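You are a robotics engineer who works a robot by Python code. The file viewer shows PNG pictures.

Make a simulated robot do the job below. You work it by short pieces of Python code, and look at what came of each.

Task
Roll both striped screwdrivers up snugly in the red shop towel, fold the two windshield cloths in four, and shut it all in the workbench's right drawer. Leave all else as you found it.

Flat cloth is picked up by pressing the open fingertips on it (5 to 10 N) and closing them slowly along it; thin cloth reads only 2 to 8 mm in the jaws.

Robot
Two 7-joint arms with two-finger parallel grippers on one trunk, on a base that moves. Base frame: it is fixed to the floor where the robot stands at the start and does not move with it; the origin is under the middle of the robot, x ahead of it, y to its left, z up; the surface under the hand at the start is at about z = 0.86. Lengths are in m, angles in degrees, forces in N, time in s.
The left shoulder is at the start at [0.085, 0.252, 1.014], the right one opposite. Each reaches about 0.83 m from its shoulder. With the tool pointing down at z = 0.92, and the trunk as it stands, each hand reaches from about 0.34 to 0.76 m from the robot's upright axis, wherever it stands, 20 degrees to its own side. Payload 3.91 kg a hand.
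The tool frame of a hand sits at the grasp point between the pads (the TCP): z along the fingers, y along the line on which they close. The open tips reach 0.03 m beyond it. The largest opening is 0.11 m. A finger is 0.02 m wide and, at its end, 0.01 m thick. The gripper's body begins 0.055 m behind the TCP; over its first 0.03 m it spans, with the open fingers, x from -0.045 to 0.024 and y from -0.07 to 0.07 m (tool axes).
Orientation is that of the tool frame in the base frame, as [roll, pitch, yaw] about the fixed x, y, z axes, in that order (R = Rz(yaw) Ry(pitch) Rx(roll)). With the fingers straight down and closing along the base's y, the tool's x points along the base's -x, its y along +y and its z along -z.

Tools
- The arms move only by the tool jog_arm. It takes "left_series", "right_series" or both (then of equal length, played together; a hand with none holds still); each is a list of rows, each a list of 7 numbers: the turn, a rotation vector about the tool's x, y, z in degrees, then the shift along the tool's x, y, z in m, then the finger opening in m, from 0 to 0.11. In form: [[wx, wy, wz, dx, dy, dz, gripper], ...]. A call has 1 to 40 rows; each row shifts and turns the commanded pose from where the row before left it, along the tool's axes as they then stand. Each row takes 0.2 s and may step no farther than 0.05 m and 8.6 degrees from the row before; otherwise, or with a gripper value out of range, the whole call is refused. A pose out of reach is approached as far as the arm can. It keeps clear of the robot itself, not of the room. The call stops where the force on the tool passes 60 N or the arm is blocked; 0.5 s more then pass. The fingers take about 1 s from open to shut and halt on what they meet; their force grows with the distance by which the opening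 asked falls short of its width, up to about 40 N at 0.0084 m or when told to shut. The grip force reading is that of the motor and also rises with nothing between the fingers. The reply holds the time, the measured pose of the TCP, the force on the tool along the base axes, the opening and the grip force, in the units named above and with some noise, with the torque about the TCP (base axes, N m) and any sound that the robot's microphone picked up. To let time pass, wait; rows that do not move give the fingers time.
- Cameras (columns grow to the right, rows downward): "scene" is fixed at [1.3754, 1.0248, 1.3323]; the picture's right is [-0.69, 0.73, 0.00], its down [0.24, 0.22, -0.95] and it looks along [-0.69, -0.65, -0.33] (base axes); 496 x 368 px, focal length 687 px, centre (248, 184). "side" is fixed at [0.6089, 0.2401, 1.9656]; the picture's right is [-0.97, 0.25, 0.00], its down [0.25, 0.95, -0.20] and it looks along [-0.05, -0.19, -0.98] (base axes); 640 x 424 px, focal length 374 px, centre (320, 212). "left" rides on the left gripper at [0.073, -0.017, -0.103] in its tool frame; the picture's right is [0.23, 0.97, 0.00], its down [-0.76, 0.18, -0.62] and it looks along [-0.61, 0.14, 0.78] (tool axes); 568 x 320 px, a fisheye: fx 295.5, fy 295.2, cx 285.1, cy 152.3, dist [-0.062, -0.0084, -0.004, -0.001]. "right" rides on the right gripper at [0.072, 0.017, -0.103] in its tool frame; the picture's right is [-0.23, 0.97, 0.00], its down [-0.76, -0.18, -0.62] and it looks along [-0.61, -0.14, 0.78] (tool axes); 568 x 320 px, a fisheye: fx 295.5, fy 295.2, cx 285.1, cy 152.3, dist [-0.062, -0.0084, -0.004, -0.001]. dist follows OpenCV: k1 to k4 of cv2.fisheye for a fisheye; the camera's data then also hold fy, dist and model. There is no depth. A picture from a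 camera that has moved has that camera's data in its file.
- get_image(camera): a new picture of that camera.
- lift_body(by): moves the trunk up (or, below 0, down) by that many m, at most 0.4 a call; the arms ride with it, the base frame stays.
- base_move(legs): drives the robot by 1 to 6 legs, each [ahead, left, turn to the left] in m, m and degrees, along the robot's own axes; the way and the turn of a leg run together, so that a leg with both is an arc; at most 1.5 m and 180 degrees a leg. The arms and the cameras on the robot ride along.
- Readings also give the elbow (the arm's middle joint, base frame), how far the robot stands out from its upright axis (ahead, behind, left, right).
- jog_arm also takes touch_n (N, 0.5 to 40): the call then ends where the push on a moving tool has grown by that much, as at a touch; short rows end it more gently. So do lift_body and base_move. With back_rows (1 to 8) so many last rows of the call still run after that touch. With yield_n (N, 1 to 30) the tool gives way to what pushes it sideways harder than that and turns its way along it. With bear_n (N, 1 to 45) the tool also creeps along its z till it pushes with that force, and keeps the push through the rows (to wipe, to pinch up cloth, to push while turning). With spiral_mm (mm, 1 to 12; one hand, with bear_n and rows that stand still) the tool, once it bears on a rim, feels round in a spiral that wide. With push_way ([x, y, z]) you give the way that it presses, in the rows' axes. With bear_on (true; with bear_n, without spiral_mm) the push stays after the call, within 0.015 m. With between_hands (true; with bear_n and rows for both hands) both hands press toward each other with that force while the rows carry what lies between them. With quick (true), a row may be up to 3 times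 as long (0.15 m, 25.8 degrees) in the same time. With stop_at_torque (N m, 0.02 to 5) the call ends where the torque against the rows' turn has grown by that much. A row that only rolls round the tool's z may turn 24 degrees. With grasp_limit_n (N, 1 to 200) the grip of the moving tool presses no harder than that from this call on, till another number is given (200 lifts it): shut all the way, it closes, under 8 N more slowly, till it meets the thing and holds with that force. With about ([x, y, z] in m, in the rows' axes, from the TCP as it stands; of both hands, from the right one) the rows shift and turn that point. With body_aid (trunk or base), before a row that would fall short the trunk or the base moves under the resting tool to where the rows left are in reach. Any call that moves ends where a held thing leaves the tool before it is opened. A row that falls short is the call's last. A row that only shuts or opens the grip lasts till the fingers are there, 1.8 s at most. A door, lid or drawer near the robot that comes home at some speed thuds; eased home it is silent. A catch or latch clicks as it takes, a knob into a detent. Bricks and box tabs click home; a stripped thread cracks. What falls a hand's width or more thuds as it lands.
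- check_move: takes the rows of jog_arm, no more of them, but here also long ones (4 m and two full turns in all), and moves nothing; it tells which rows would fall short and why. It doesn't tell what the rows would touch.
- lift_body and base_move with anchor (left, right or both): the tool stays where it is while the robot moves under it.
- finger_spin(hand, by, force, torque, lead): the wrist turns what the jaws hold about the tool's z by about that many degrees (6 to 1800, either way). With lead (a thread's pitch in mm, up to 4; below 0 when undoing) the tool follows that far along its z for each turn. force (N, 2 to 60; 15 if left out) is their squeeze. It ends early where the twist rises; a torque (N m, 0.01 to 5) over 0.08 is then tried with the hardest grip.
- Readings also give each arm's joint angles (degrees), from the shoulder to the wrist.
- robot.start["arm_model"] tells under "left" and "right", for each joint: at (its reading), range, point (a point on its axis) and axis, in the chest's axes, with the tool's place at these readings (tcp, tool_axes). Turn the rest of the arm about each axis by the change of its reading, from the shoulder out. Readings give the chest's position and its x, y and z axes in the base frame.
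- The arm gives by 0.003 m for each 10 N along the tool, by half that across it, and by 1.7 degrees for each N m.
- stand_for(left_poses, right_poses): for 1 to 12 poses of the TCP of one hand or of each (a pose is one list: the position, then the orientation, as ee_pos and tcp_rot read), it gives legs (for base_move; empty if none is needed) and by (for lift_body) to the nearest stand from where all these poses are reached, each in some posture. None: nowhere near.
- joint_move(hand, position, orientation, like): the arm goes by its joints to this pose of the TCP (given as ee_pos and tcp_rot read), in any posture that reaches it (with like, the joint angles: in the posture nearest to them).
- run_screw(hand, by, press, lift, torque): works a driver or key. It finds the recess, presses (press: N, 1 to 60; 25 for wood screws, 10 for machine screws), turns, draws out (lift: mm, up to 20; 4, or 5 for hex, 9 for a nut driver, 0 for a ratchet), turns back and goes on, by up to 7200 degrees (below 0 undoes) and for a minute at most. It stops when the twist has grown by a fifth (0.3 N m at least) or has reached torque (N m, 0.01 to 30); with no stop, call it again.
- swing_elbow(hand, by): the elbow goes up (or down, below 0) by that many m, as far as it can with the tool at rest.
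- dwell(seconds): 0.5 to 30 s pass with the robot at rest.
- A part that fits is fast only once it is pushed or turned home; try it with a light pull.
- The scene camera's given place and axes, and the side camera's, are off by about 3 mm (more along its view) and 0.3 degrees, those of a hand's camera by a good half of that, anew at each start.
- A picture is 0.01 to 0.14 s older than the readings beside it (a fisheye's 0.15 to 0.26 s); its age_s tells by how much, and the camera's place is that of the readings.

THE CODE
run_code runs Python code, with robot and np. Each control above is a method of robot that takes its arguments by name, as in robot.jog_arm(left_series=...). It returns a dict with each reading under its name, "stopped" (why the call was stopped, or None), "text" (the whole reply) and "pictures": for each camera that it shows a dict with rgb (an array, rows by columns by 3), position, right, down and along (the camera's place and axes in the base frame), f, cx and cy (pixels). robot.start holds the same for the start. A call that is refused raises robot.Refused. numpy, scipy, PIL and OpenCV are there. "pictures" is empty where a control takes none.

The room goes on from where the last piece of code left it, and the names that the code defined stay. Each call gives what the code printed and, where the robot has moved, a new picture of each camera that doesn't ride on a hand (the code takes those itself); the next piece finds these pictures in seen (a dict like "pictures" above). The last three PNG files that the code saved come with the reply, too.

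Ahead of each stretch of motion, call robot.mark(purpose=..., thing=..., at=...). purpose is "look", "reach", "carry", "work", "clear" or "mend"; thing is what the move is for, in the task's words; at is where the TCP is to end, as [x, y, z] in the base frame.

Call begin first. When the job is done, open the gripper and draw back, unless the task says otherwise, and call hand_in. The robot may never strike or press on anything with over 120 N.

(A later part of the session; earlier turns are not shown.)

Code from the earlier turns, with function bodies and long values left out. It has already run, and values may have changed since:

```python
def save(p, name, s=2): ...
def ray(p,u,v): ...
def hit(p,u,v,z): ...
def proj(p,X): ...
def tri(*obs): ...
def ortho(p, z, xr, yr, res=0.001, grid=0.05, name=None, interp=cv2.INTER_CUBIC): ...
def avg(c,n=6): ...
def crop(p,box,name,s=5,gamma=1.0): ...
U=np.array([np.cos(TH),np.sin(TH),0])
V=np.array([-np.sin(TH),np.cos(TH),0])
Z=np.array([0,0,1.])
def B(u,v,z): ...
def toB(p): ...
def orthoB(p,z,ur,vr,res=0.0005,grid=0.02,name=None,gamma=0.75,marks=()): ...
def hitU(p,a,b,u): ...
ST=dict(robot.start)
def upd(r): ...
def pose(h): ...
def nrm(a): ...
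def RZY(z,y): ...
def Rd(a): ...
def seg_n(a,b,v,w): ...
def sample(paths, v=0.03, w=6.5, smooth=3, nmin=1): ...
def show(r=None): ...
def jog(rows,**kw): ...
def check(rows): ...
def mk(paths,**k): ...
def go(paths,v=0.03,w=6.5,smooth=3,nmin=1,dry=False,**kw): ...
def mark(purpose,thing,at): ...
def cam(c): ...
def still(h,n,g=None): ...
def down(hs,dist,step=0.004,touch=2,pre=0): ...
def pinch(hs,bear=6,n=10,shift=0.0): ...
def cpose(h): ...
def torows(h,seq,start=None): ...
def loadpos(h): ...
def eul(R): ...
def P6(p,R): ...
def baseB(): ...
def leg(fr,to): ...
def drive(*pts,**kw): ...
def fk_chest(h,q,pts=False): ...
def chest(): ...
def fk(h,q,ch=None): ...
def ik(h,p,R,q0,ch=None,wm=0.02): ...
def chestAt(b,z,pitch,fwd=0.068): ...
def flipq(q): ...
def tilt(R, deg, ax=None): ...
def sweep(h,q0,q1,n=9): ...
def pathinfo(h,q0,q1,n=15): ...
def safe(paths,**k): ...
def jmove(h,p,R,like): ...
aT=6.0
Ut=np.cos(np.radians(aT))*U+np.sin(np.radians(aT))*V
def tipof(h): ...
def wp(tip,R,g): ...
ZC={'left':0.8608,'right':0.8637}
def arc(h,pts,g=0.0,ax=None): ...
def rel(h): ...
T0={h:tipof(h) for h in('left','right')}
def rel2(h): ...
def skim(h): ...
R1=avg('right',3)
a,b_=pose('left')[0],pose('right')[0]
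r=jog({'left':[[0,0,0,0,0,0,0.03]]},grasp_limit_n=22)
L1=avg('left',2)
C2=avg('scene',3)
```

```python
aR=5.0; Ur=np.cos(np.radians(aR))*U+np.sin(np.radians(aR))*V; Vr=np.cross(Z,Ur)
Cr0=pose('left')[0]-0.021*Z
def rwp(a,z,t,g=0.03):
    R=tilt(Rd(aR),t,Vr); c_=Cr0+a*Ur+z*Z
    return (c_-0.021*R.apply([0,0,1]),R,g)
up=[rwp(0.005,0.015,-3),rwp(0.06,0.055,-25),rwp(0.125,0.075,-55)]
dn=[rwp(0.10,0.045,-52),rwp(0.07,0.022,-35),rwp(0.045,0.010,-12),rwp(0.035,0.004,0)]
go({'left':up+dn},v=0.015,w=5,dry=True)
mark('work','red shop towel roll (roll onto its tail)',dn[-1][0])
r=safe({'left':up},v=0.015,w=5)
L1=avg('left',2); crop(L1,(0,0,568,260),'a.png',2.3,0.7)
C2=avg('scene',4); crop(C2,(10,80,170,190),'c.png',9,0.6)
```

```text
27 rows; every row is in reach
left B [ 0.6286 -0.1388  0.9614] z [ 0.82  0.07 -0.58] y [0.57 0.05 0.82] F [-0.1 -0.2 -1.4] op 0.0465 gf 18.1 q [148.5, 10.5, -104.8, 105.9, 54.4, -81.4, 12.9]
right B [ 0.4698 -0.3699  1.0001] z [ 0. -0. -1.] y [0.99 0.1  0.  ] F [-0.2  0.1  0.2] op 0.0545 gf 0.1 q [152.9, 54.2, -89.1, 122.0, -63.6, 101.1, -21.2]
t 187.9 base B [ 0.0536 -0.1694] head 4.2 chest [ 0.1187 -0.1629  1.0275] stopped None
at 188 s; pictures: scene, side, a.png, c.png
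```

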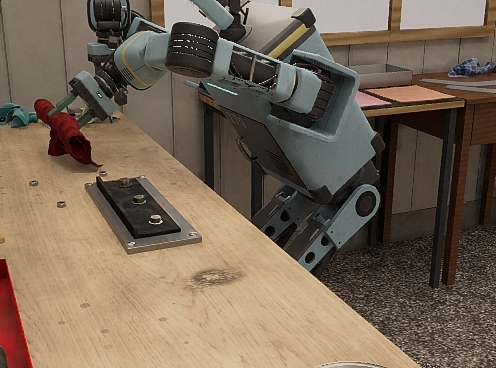

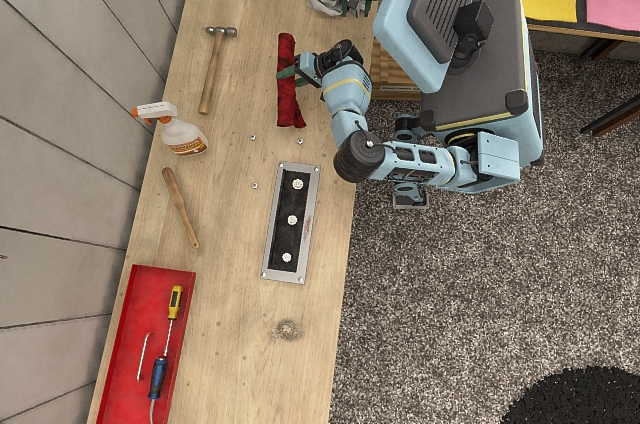

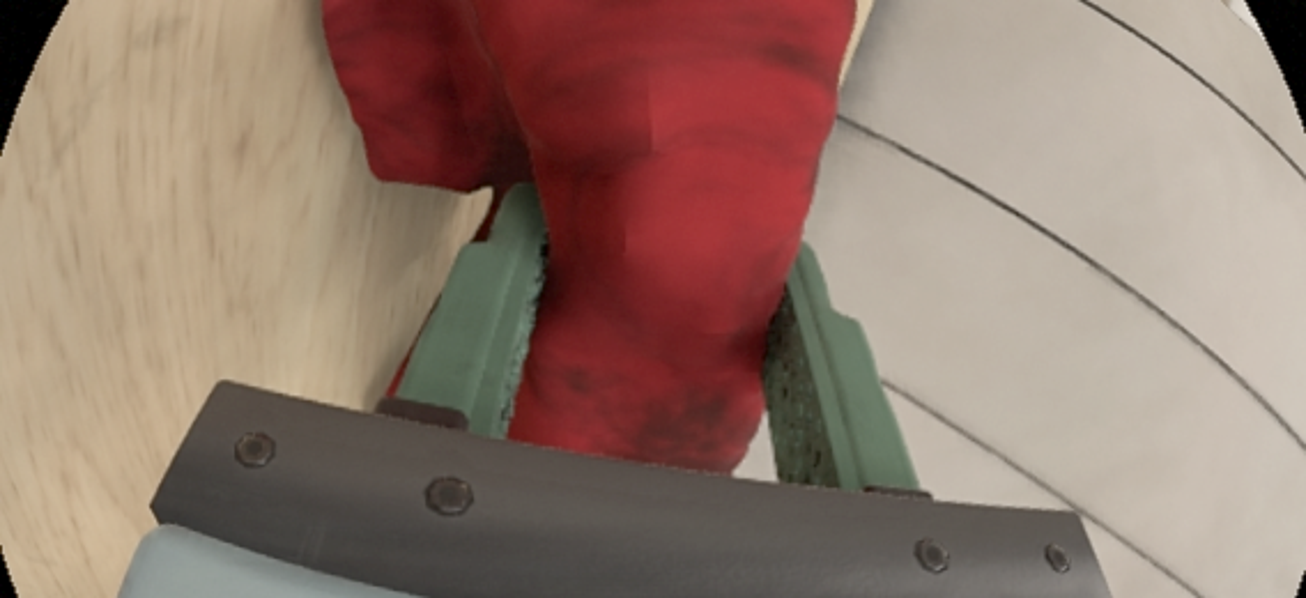

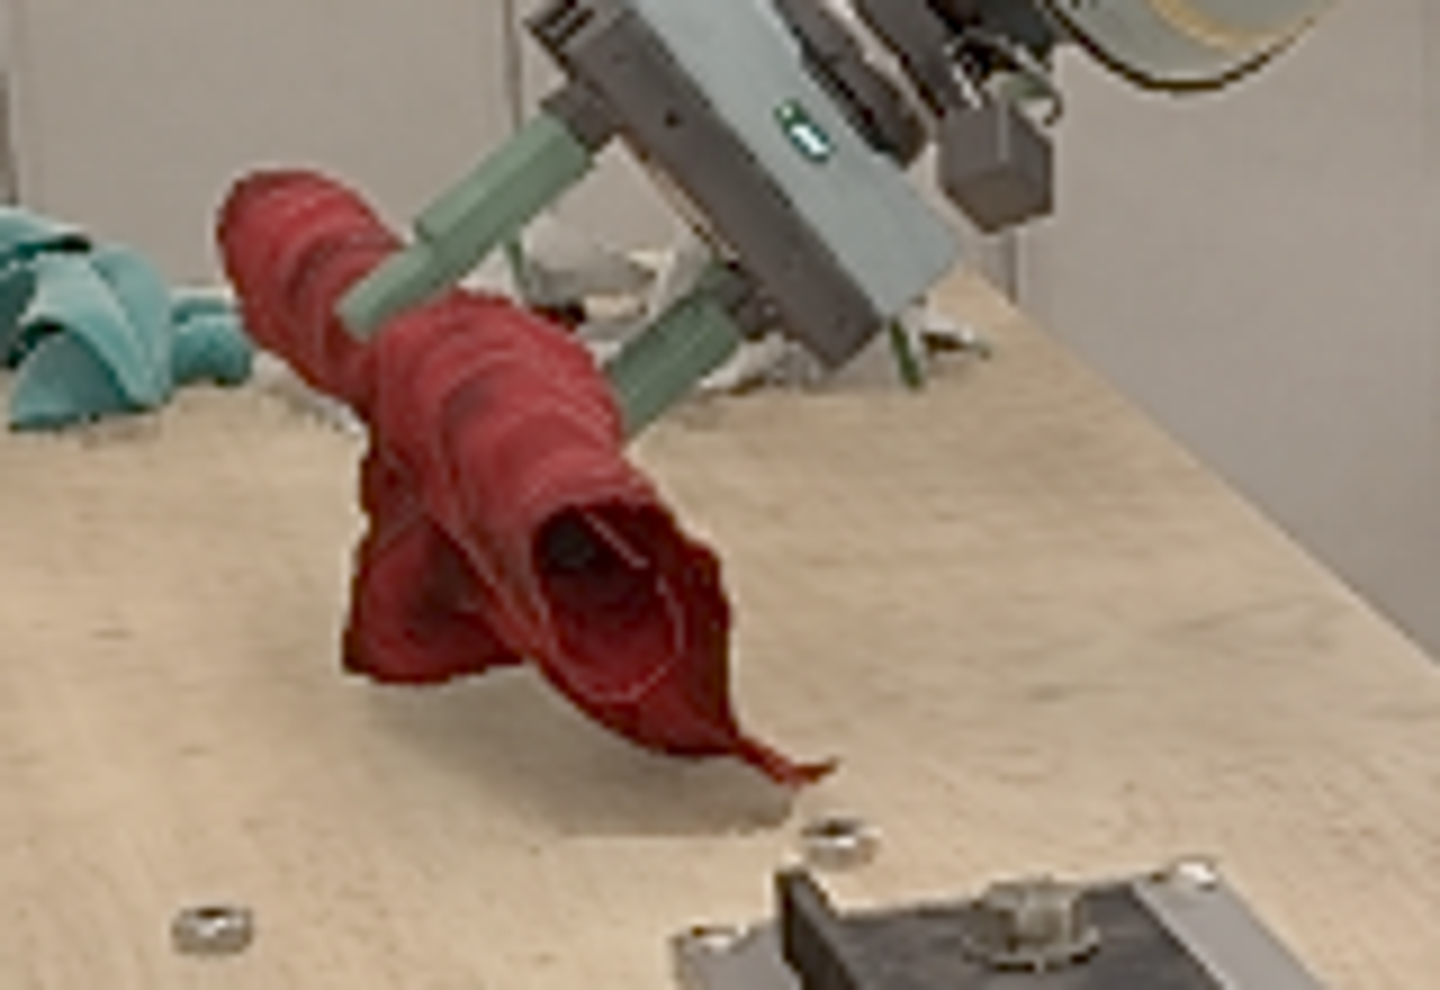

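```python
up2=[rwp(0.16,0.085,-88)]
dn=[rwp(0.155,0.068,-86),rwp(0.135,0.048,-76),rwp(0.11,0.031,-64),rwp(0.085,0.022,-48),rwp(0.06,0.012,-22),rwp(0.045,0.005,0)]
go({'left':up2+dn},v=0.015,w=5,dry=True)
q=np.array(ST['left_joint angles'])
for w_ in up2+dn:
    q,e,m,el=ik('left',w_[0],w_[1],q); p,Rm,o=fk('left',q)
    low=min((p+Rm@np.array([x,y,z]))[2] for x in(-0.045,0.024) for y in(-0.07,0.07) for z in(-0.055,-0.1))
    fing=(p+Rm@np.array([0,-0.0345,0.03]))[2]; fing2=(p+Rm@np.array([0,-0.041,0.0]))[2]
    print(q.round(),round(e,4),'elbow',toB(o[3]).round(2),'wrist',toB(o[5]).round(3),'body low',round(low,3),'finger',round(fing,3),round(fing2,3))
S2=avg('side',3); crop(S2,(250,10,380,150),'a.png',7,0.7)
```

```text
27 rows; every row is in reach
[114.  12. -88. 107.  -8. -95.  -3.] 0.0001 elbow [0.44 0.16 0.96] wrist [ 0.47  -0.152  0.967] body low 0.892 finger 0.925 0.919
[ 91.   7. -66. 107. -24. -89. -25.] 0.0 elbow [0.4  0.13 0.84] wrist [ 0.465 -0.152  0.957] body low 0.878 finger 0.907 0.903
[ 79.  -1. -53. 110. -26. -91. -42.] 0.0 elbow [0.36 0.08 0.79] wrist [ 0.451 -0.154  0.973] body low 0.873 finger 0.887 0.888
[  76.   -6.  -48.  112.  -21. -101.  -49.] 0.0 elbow [0.35 0.05 0.78] wrist [ 0.441 -0.154  0.998] body low 0.876 finger 0.87 0.878
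[  77.  -13.  -41.  111.  -15. -115.  -55.] 0.0 elbow [0.36 0.01 0.8 ] wrist [ 0.449 -0.154  1.037] body low 0.895 finger 0.865 0.88
[  71.  -23.  -28.  106.  -17. -115.  -66.] 0.0346 elbow [ 0.33 -0.04  0.79] wrist [ 0.485 -0.138  1.035] body low 0.882 finger 0.835 0.856
[  78.  -23.  -22.   91.   -0. -115.  -58.] 0.0785 elbow [ 0.35 -0.03  0.81] wrist [ 0.553 -0.137  1.027] body low 0.874 finger 0.814 0.839
at 188 s; pictures: scene, side, a.png
```

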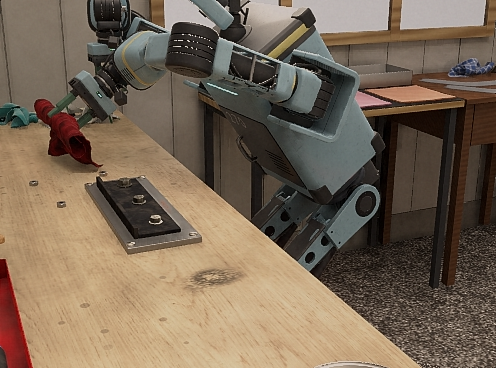

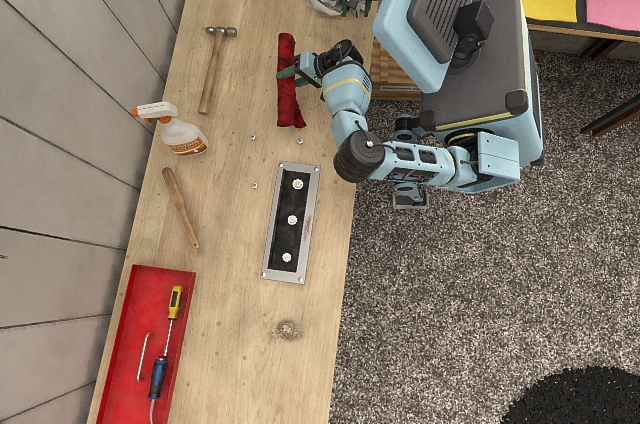

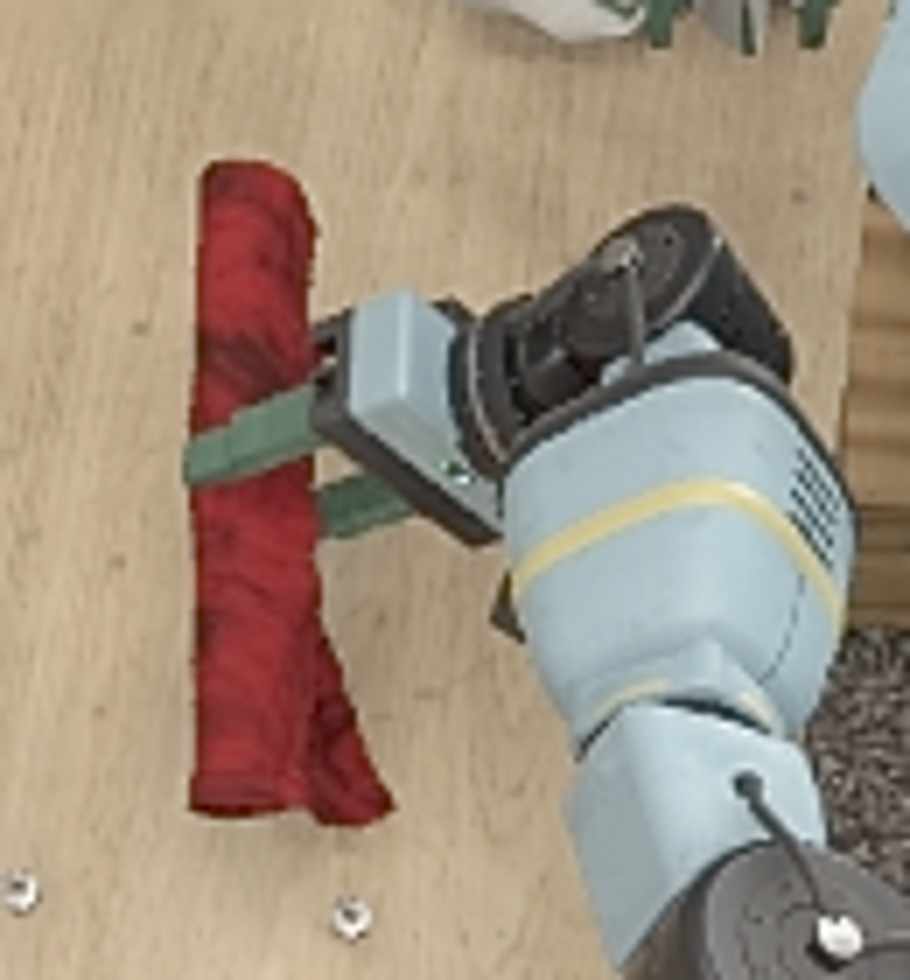

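```python
print(toB(np.array(ST['left_elbow'])))
r=safe({'left':[rwp(0.16,0.085,-85)]},v=0.015,w=5)
print(toB(np.array(ST['left_elbow'])))
L1=avg('left',2); crop(L1,(0,0,568,260),'a.png',2.3,0.7)
S2=avg('side',3); crop(S2,(250,10,380,150),'b.png',7,0.7)
C2=avg('scene',4); crop(C2,(10,80,170,190),'c.png',9,0.6)
```

```text
[0.4205 0.1443 1.142 ]
left B [ 0.6595 -0.1349  0.9602] z [ 0.99  0.09 -0.09] y [0.09 0.01 1.  ] F [ 0.4 -0.3 -1.4] op 0.0462 gf 19.7 q [145.2, 5.5, -117.9, 106.6, 20.2, -90.4, 29.6]
right B [ 0.4698 -0.3698  1.0001] z [ 0. -0. -1.] y [0.99 0.1  0.  ] F [-0.1  0.2  0.3] op 0.0545 gf 0.0 q [152.6, 54.2, -89.3, 122.1, -63.8, 100.9, -21.2]
t 190.4 base B [ 0.0536 -0.1694] head 4.2 chest [ 0.1183 -0.1629  1.0291] stopped None
[0.4321 0.118  1.1209]
at 191 s; pictures: scene, side, a.png, b.png, c.png
```

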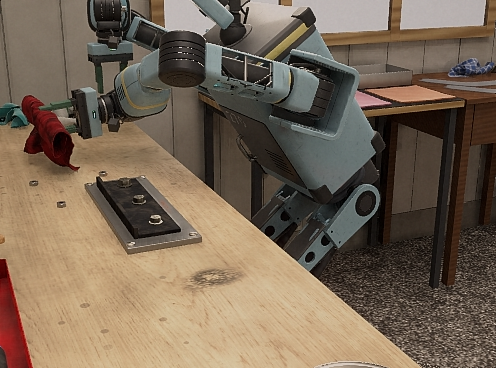

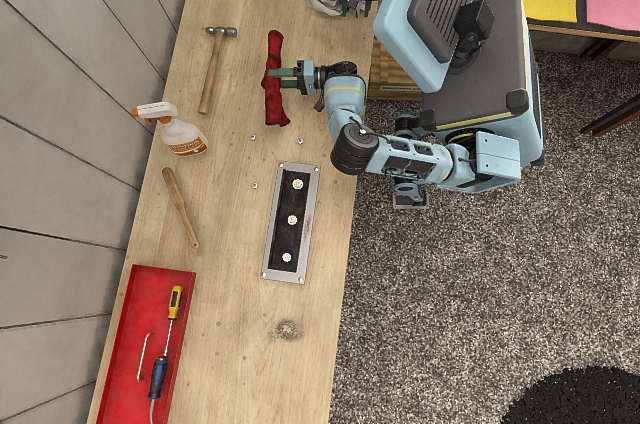

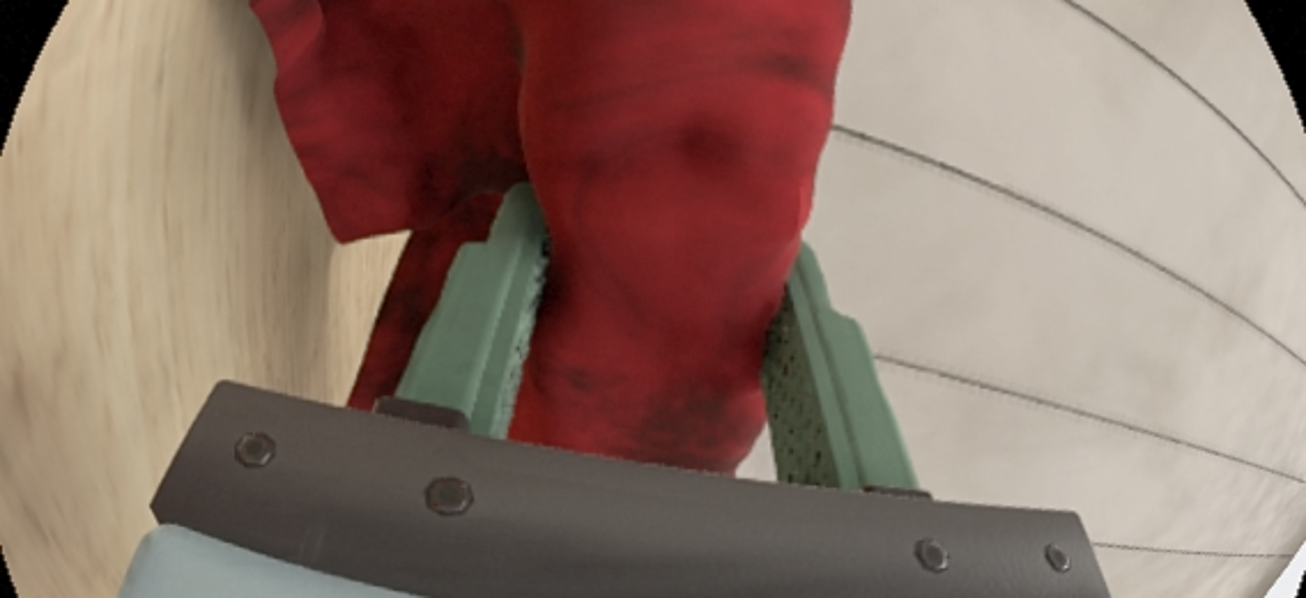

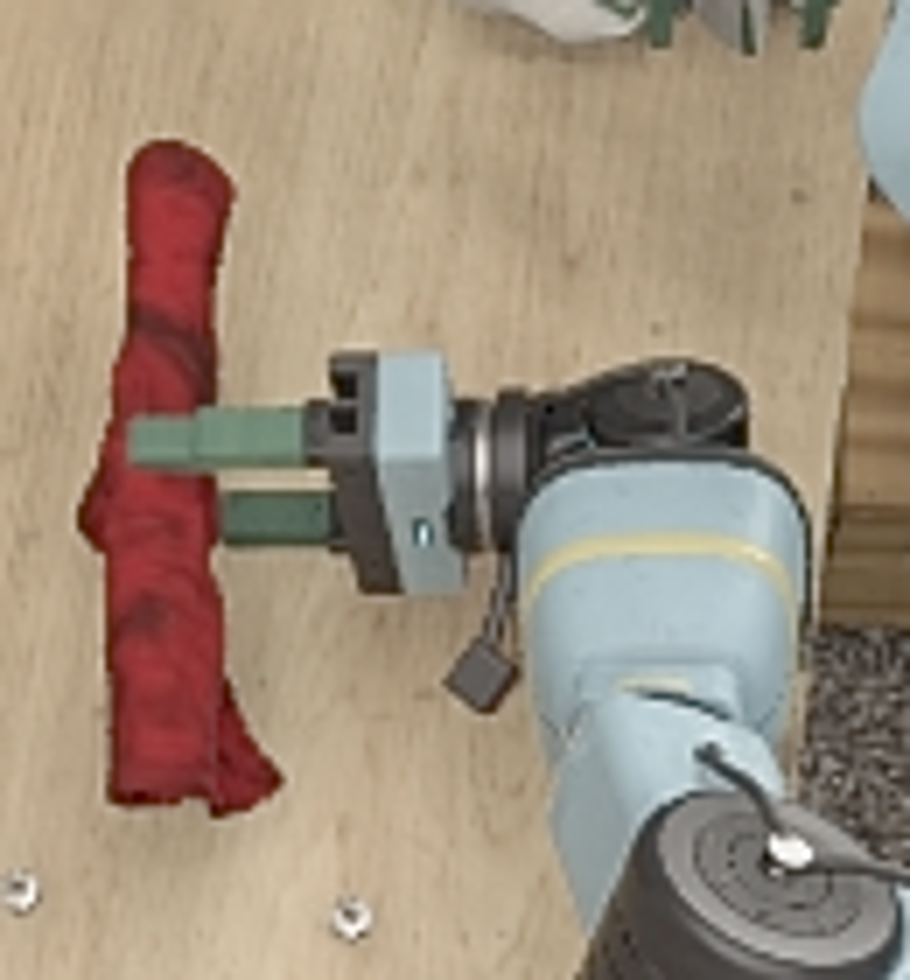

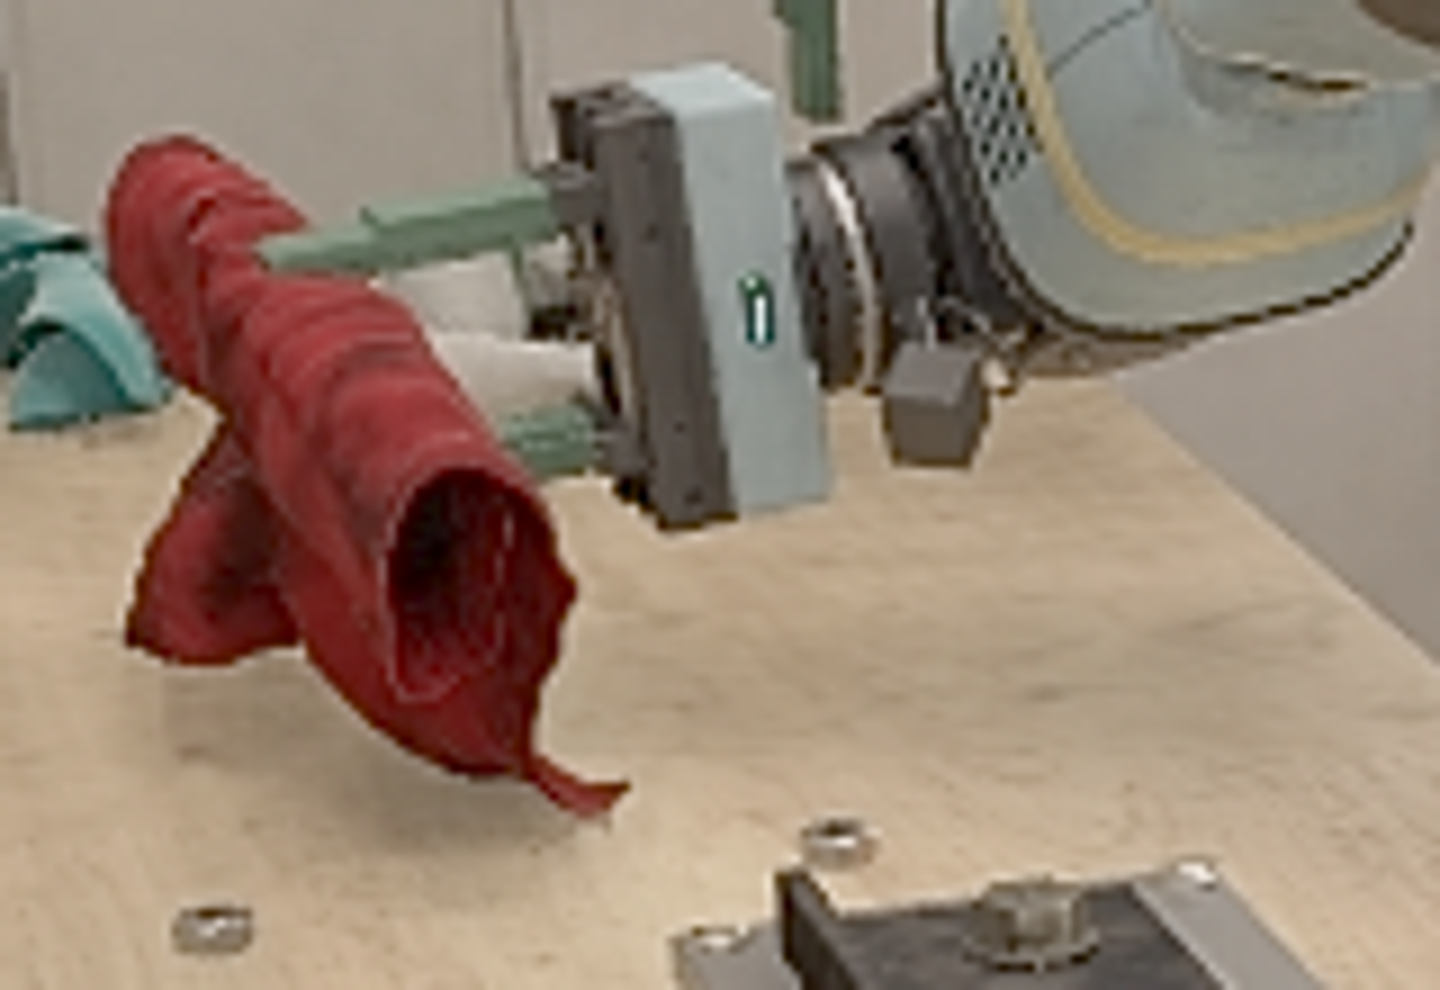

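```python
dn=[rwp(0.152,0.070,-85),rwp(0.122,0.055,-79),rwp(0.092,0.040,-70),rwp(0.068,0.028,-58)]
dn2=[rwp(0.048,0.018,-35),rwp(0.034,0.008,-10),rwp(0.028,0.004,0)]
go({'left':dn+dn2},v=0.011,w=5,dry=True)
r=safe({'left':dn},v=0.011,w=5)
L1=avg('left',2); crop(L1,(0,0,568,260),'a.png',2.3,0.7)
S2=avg('side',3); crop(S2,(250,10,380,150),'b.png',7,0.7)
C2=avg('scene',4); crop(C2,(10,80,170,190),'c.png',9,0.6)
```

```text
24 rows; every row is in reach
left B [ 0.5705 -0.1425  0.9139] z [ 0.84  0.07 -0.53] y [0.53 0.05 0.85] F [-0.1 -0.4 -1.8] op 0.0462 gf 20.0 q [144.1, 8.5, -107.0, 117.7, 46.3, -91.1, 25.6]
right B [ 0.4698 -0.3699  0.9998] z [ 0.   -0.01 -1.  ] y [0.99 0.1  0.  ] F [0.  0.2 0.4] op 0.0545 gf 0.1 q [152.7, 54.2, -89.2, 122.1, -63.7, 101.0, -21.2]
t 193.2 base B [ 0.0536 -0.1694] head 4.2 chest [ 0.1186 -0.1629  1.0279] stopped None
at 193 s; pictures: scene, side, a.png, b.png, c.png
```

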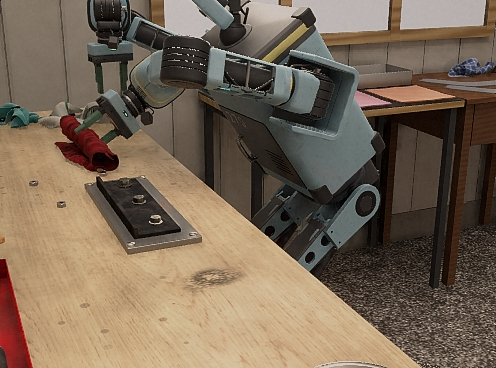

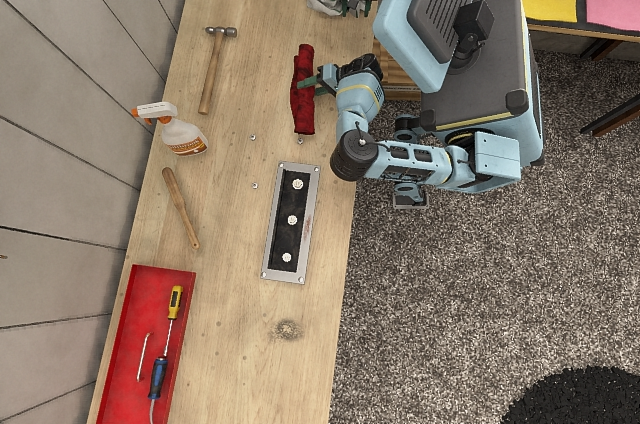

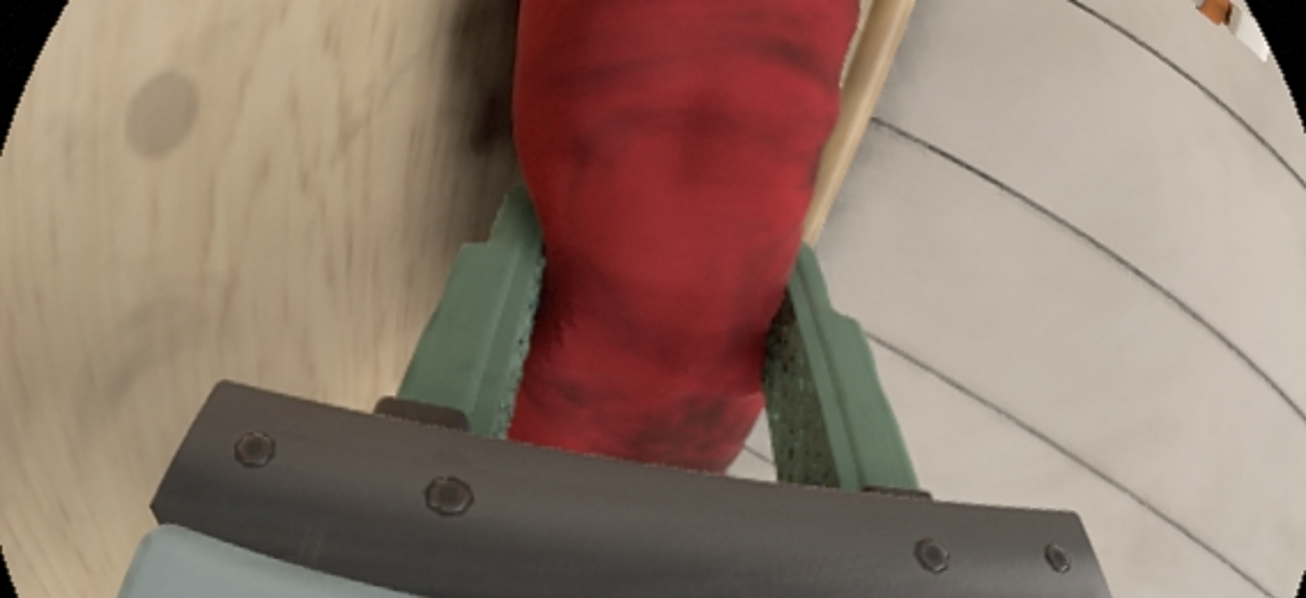

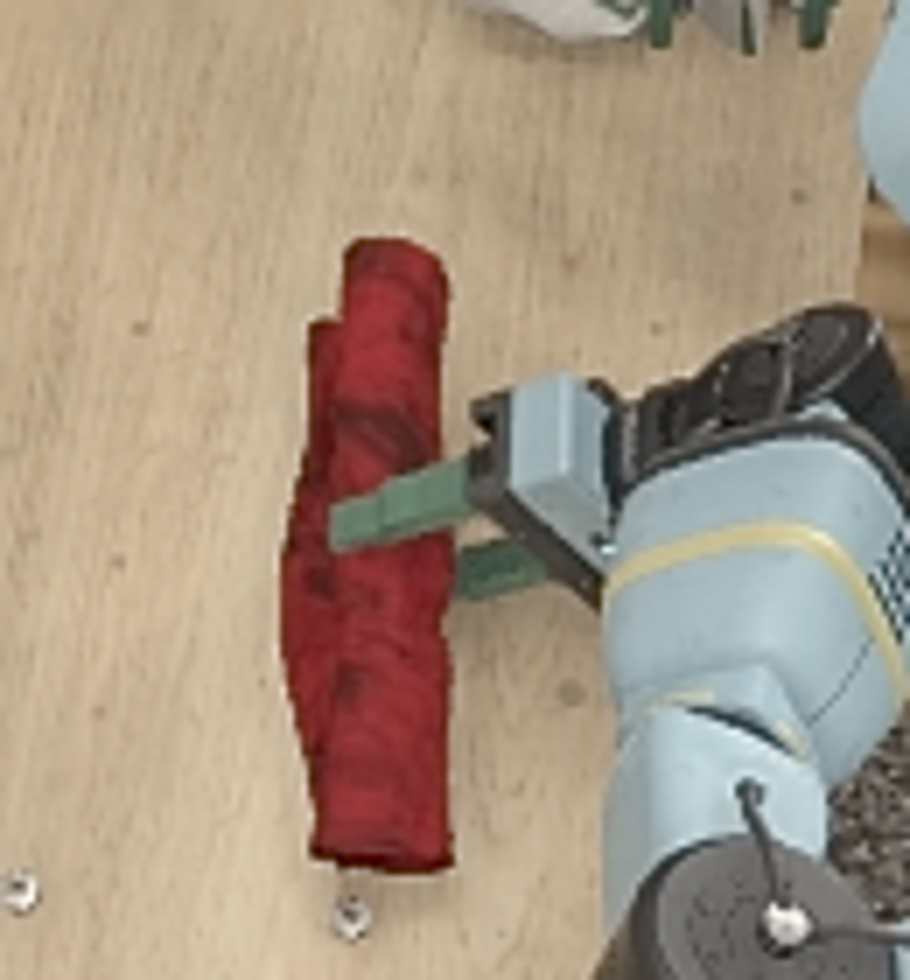

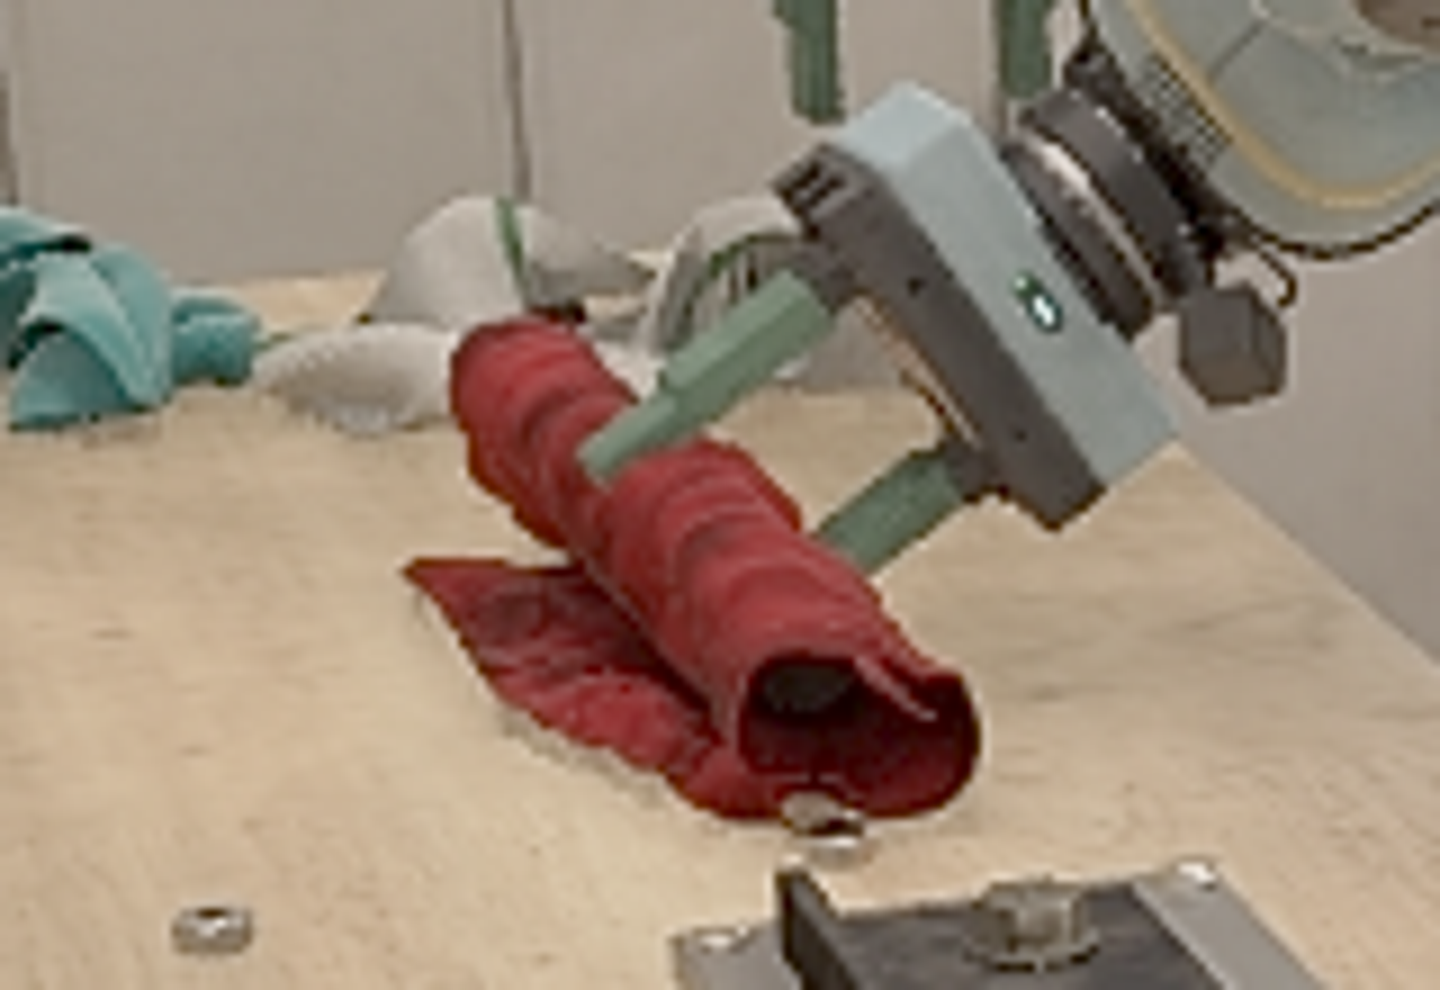

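```python
dn2=[rwp(0.062,0.019,-36),rwp(0.058,0.009,-10),rwp(0.056,0.005,0)]
r=safe({'left':dn2},v=0.011,w=5)
r=down(['left'],0.008,0.002,2.0)
C2=avg('scene',4); crop(C2,(40,110,170,190),'b.png',11,0.6)
mark('clear','red shop towel roll',pose('left')[0]+0.06*Z)
r=jog({'left':[[0,0,0,0,0,0,0.075]]},grasp_limit_n=200)
L1=avg('left',2); crop(L1,(0,0,568,260),'a.png',2.3,0.7)
C2=avg('scene',4); crop(C2,(40,110,170,190),'c.png',11,0.6)
```

```text
left B [ 0.5764 -0.1433  0.9009] z [-0.  0. -1.] y [ 1.    0.08 -0.  ] F [ 0.3  0.  -0.2] op 0.0465 gf 19.7 q [134.4, 8.6, -90.5, 82.4, 99.4, -92.4, -15.4]
right B [ 0.4699 -0.3699  0.9997] z [ 0.   -0.01 -1.  ] y [0.99 0.1  0.  ] F [0.1 0.4 0.4] op 0.0545 gf 0.0 q [152.4, 54.2, -89.4, 122.2, -63.9, 100.8, -21.2]
t 196.3 base B [ 0.0536 -0.1694] head 4.2 chest [ 0.1183 -0.1628  1.0302] stopped None
left B [ 0.5761 -0.1434  0.8995] z [-0.  0. -1.] y [ 1.    0.08 -0.  ] F [ 0.  -0.3  0.4] op 0.0465 gf 20.0 q [134.2, 8.6, -90.5, 82.5, 99.2, -92.3, -15.3]
right B [ 0.4697 -0.3698  1.0001] z [ 0. -0. -1.] y [0.99 0.1  0.  ] F [0.  0.2 0.4] op 0.0545 gf 0.0 q [152.5, 54.3, -89.4, 122.2, -63.9, 100.8, -21.2]
t 197.8 base B [ 0.0536 -0.1694] head 4.2 chest [ 0.118  -0.1627  1.0302] stopped stopped in row 3 (left hand): the force on the tool changed by as much as was asked; the commanded pose now lies on the row's line, as far along as the tool got
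at 199 s; pictures: scene, side, b.png, a.png, c.png
```

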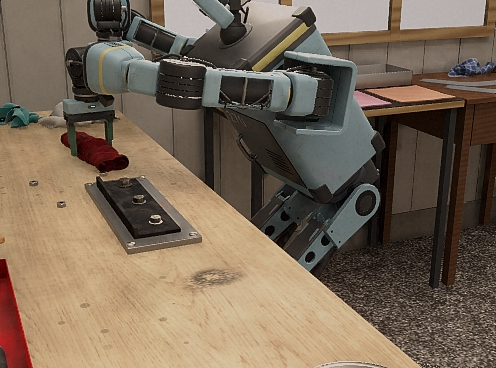

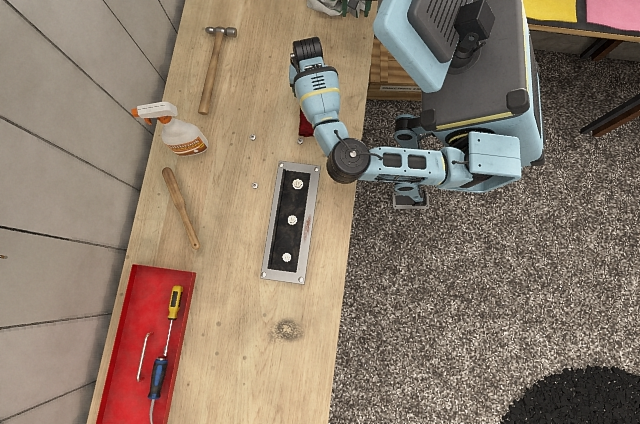

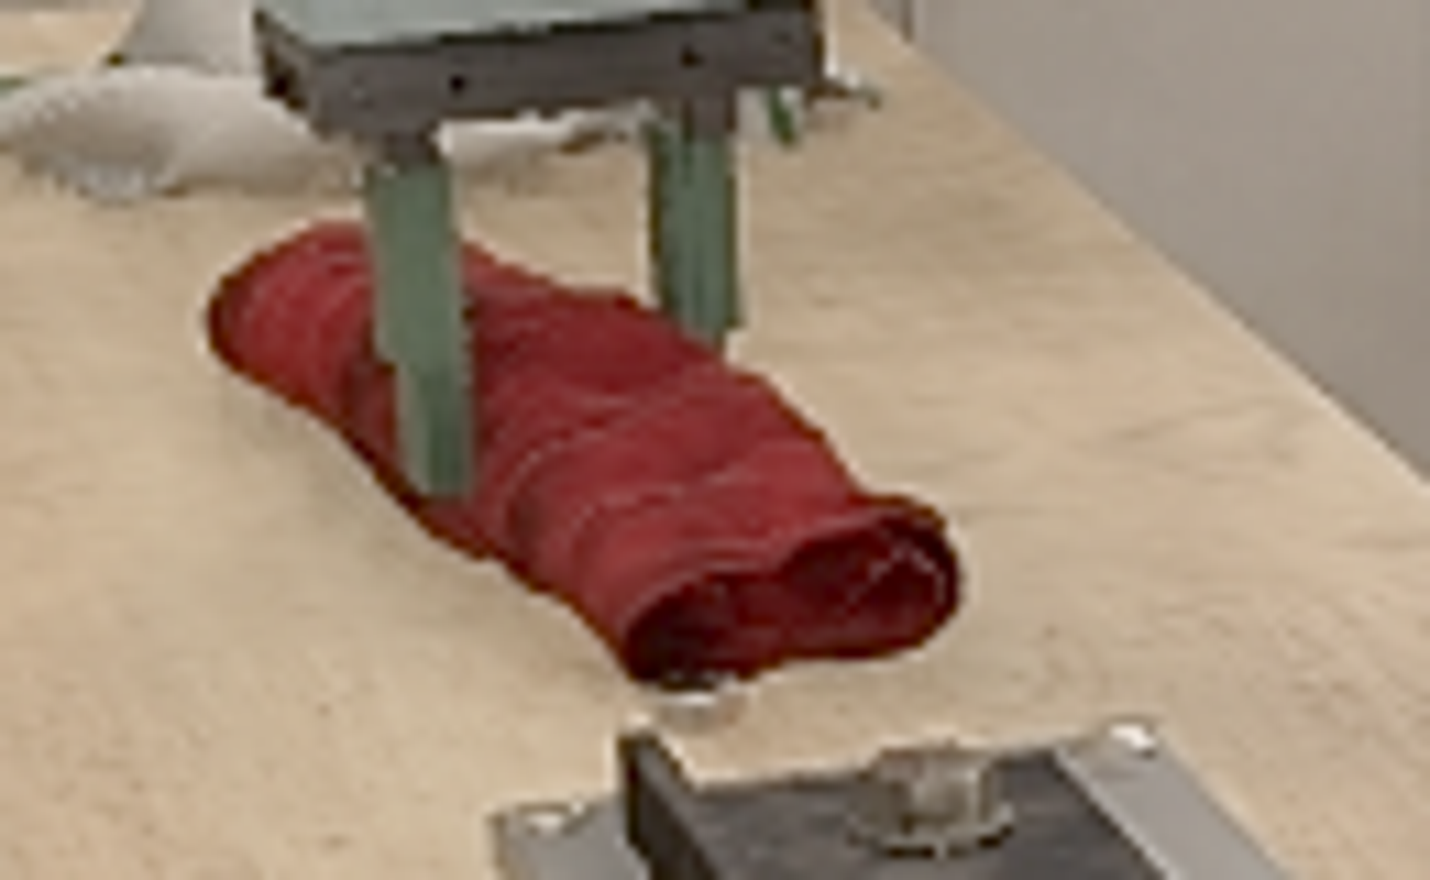

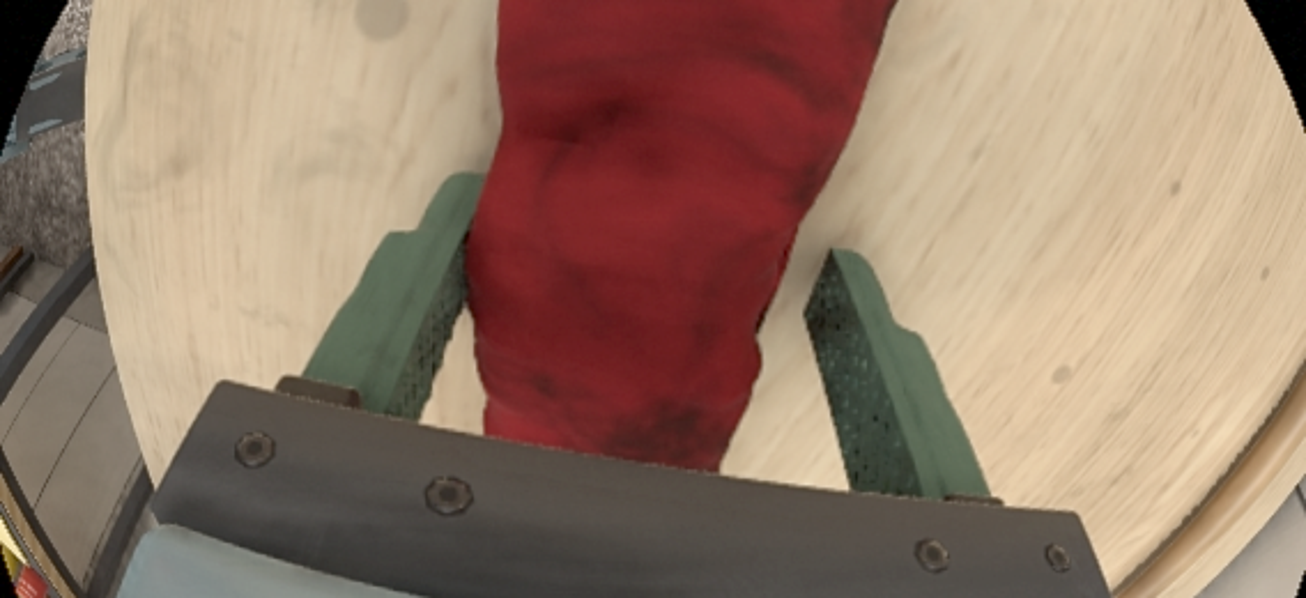

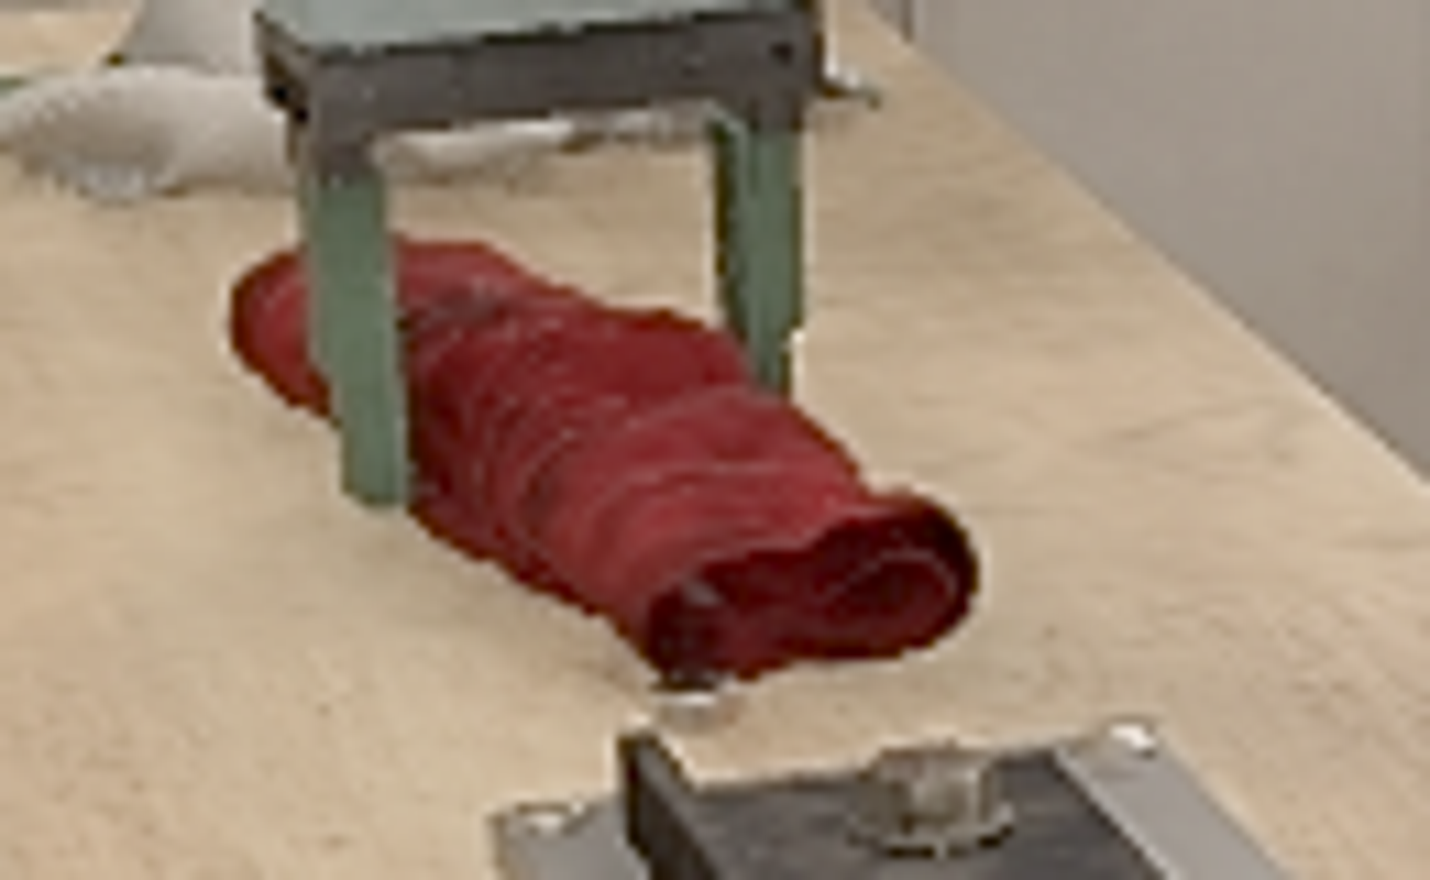

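```python
show()
p,R=pose('left')
mark('clear','red shop towel roll',B(0.47,0.03,1.03))
r=safe({'left':[(p+0.05*Z,R,0.08),(B(0.47,0.03,1.03),Rd(6),0.06)]},v=[0.018,0.03])
S2=avg('side',5); orthoB(S2,0.88,(0.46,0.68),(-0.32,0.04),0.0003,0.02,'a.png');
L1=avg('left',3); crop(L1,(0,0,568,260),'b.png',2.3,0.7)
C2=avg('scene',6); crop(C2,(40,110,170,190),'c.png',11,0.6)
```

```text
left B [ 0.5761 -0.1434  0.8983] z [-0.  0. -1.] y [ 1.    0.08 -0.  ] F [-0.4  0.1  0.6] op 0.0752 gf 0.0 q [134.1, 8.6, -90.6, 82.6, 99.1, -92.2, -15.3]
right B [ 0.4697 -0.3698  1.0001] z [ 0. -0. -1.] y [0.99 0.1  0.  ] F [-0.   0.3  0.4] op 0.0545 gf 0.0 q [152.5, 54.2, -89.4, 122.2, -63.9, 100.8, -21.2]
t 198.7 base B [ 0.0536 -0.1694] head 4.2 chest [ 0.1181 -0.1627  1.0302] stopped None
left B [0.4696 0.0307 1.0302] z [ 0.   -0.01 -1.  ] y [0.99 0.1  0.  ] F [ 0.1 -0.2  0.7] op 0.0594 gf 0.2 q [145.8, 40.4, -79.0, 111.4, 114.9, -105.8, -12.1]
right B [ 0.4698 -0.3699  1.    ] z [ 0. -0. -1.] y [0.99 0.1  0.  ] F [0.1 0.2 0.3] op 0.0545 gf 0.0 q [152.4, 54.3, -89.4, 122.2, -64.0, 100.8, -21.2]
t 201.9 base B [ 0.0536 -0.1694] head 4.2 chest [ 0.118  -0.1628  1.0306] stopped None
at 202 s; pictures: scene, side, a.png, b.png, c.png
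```

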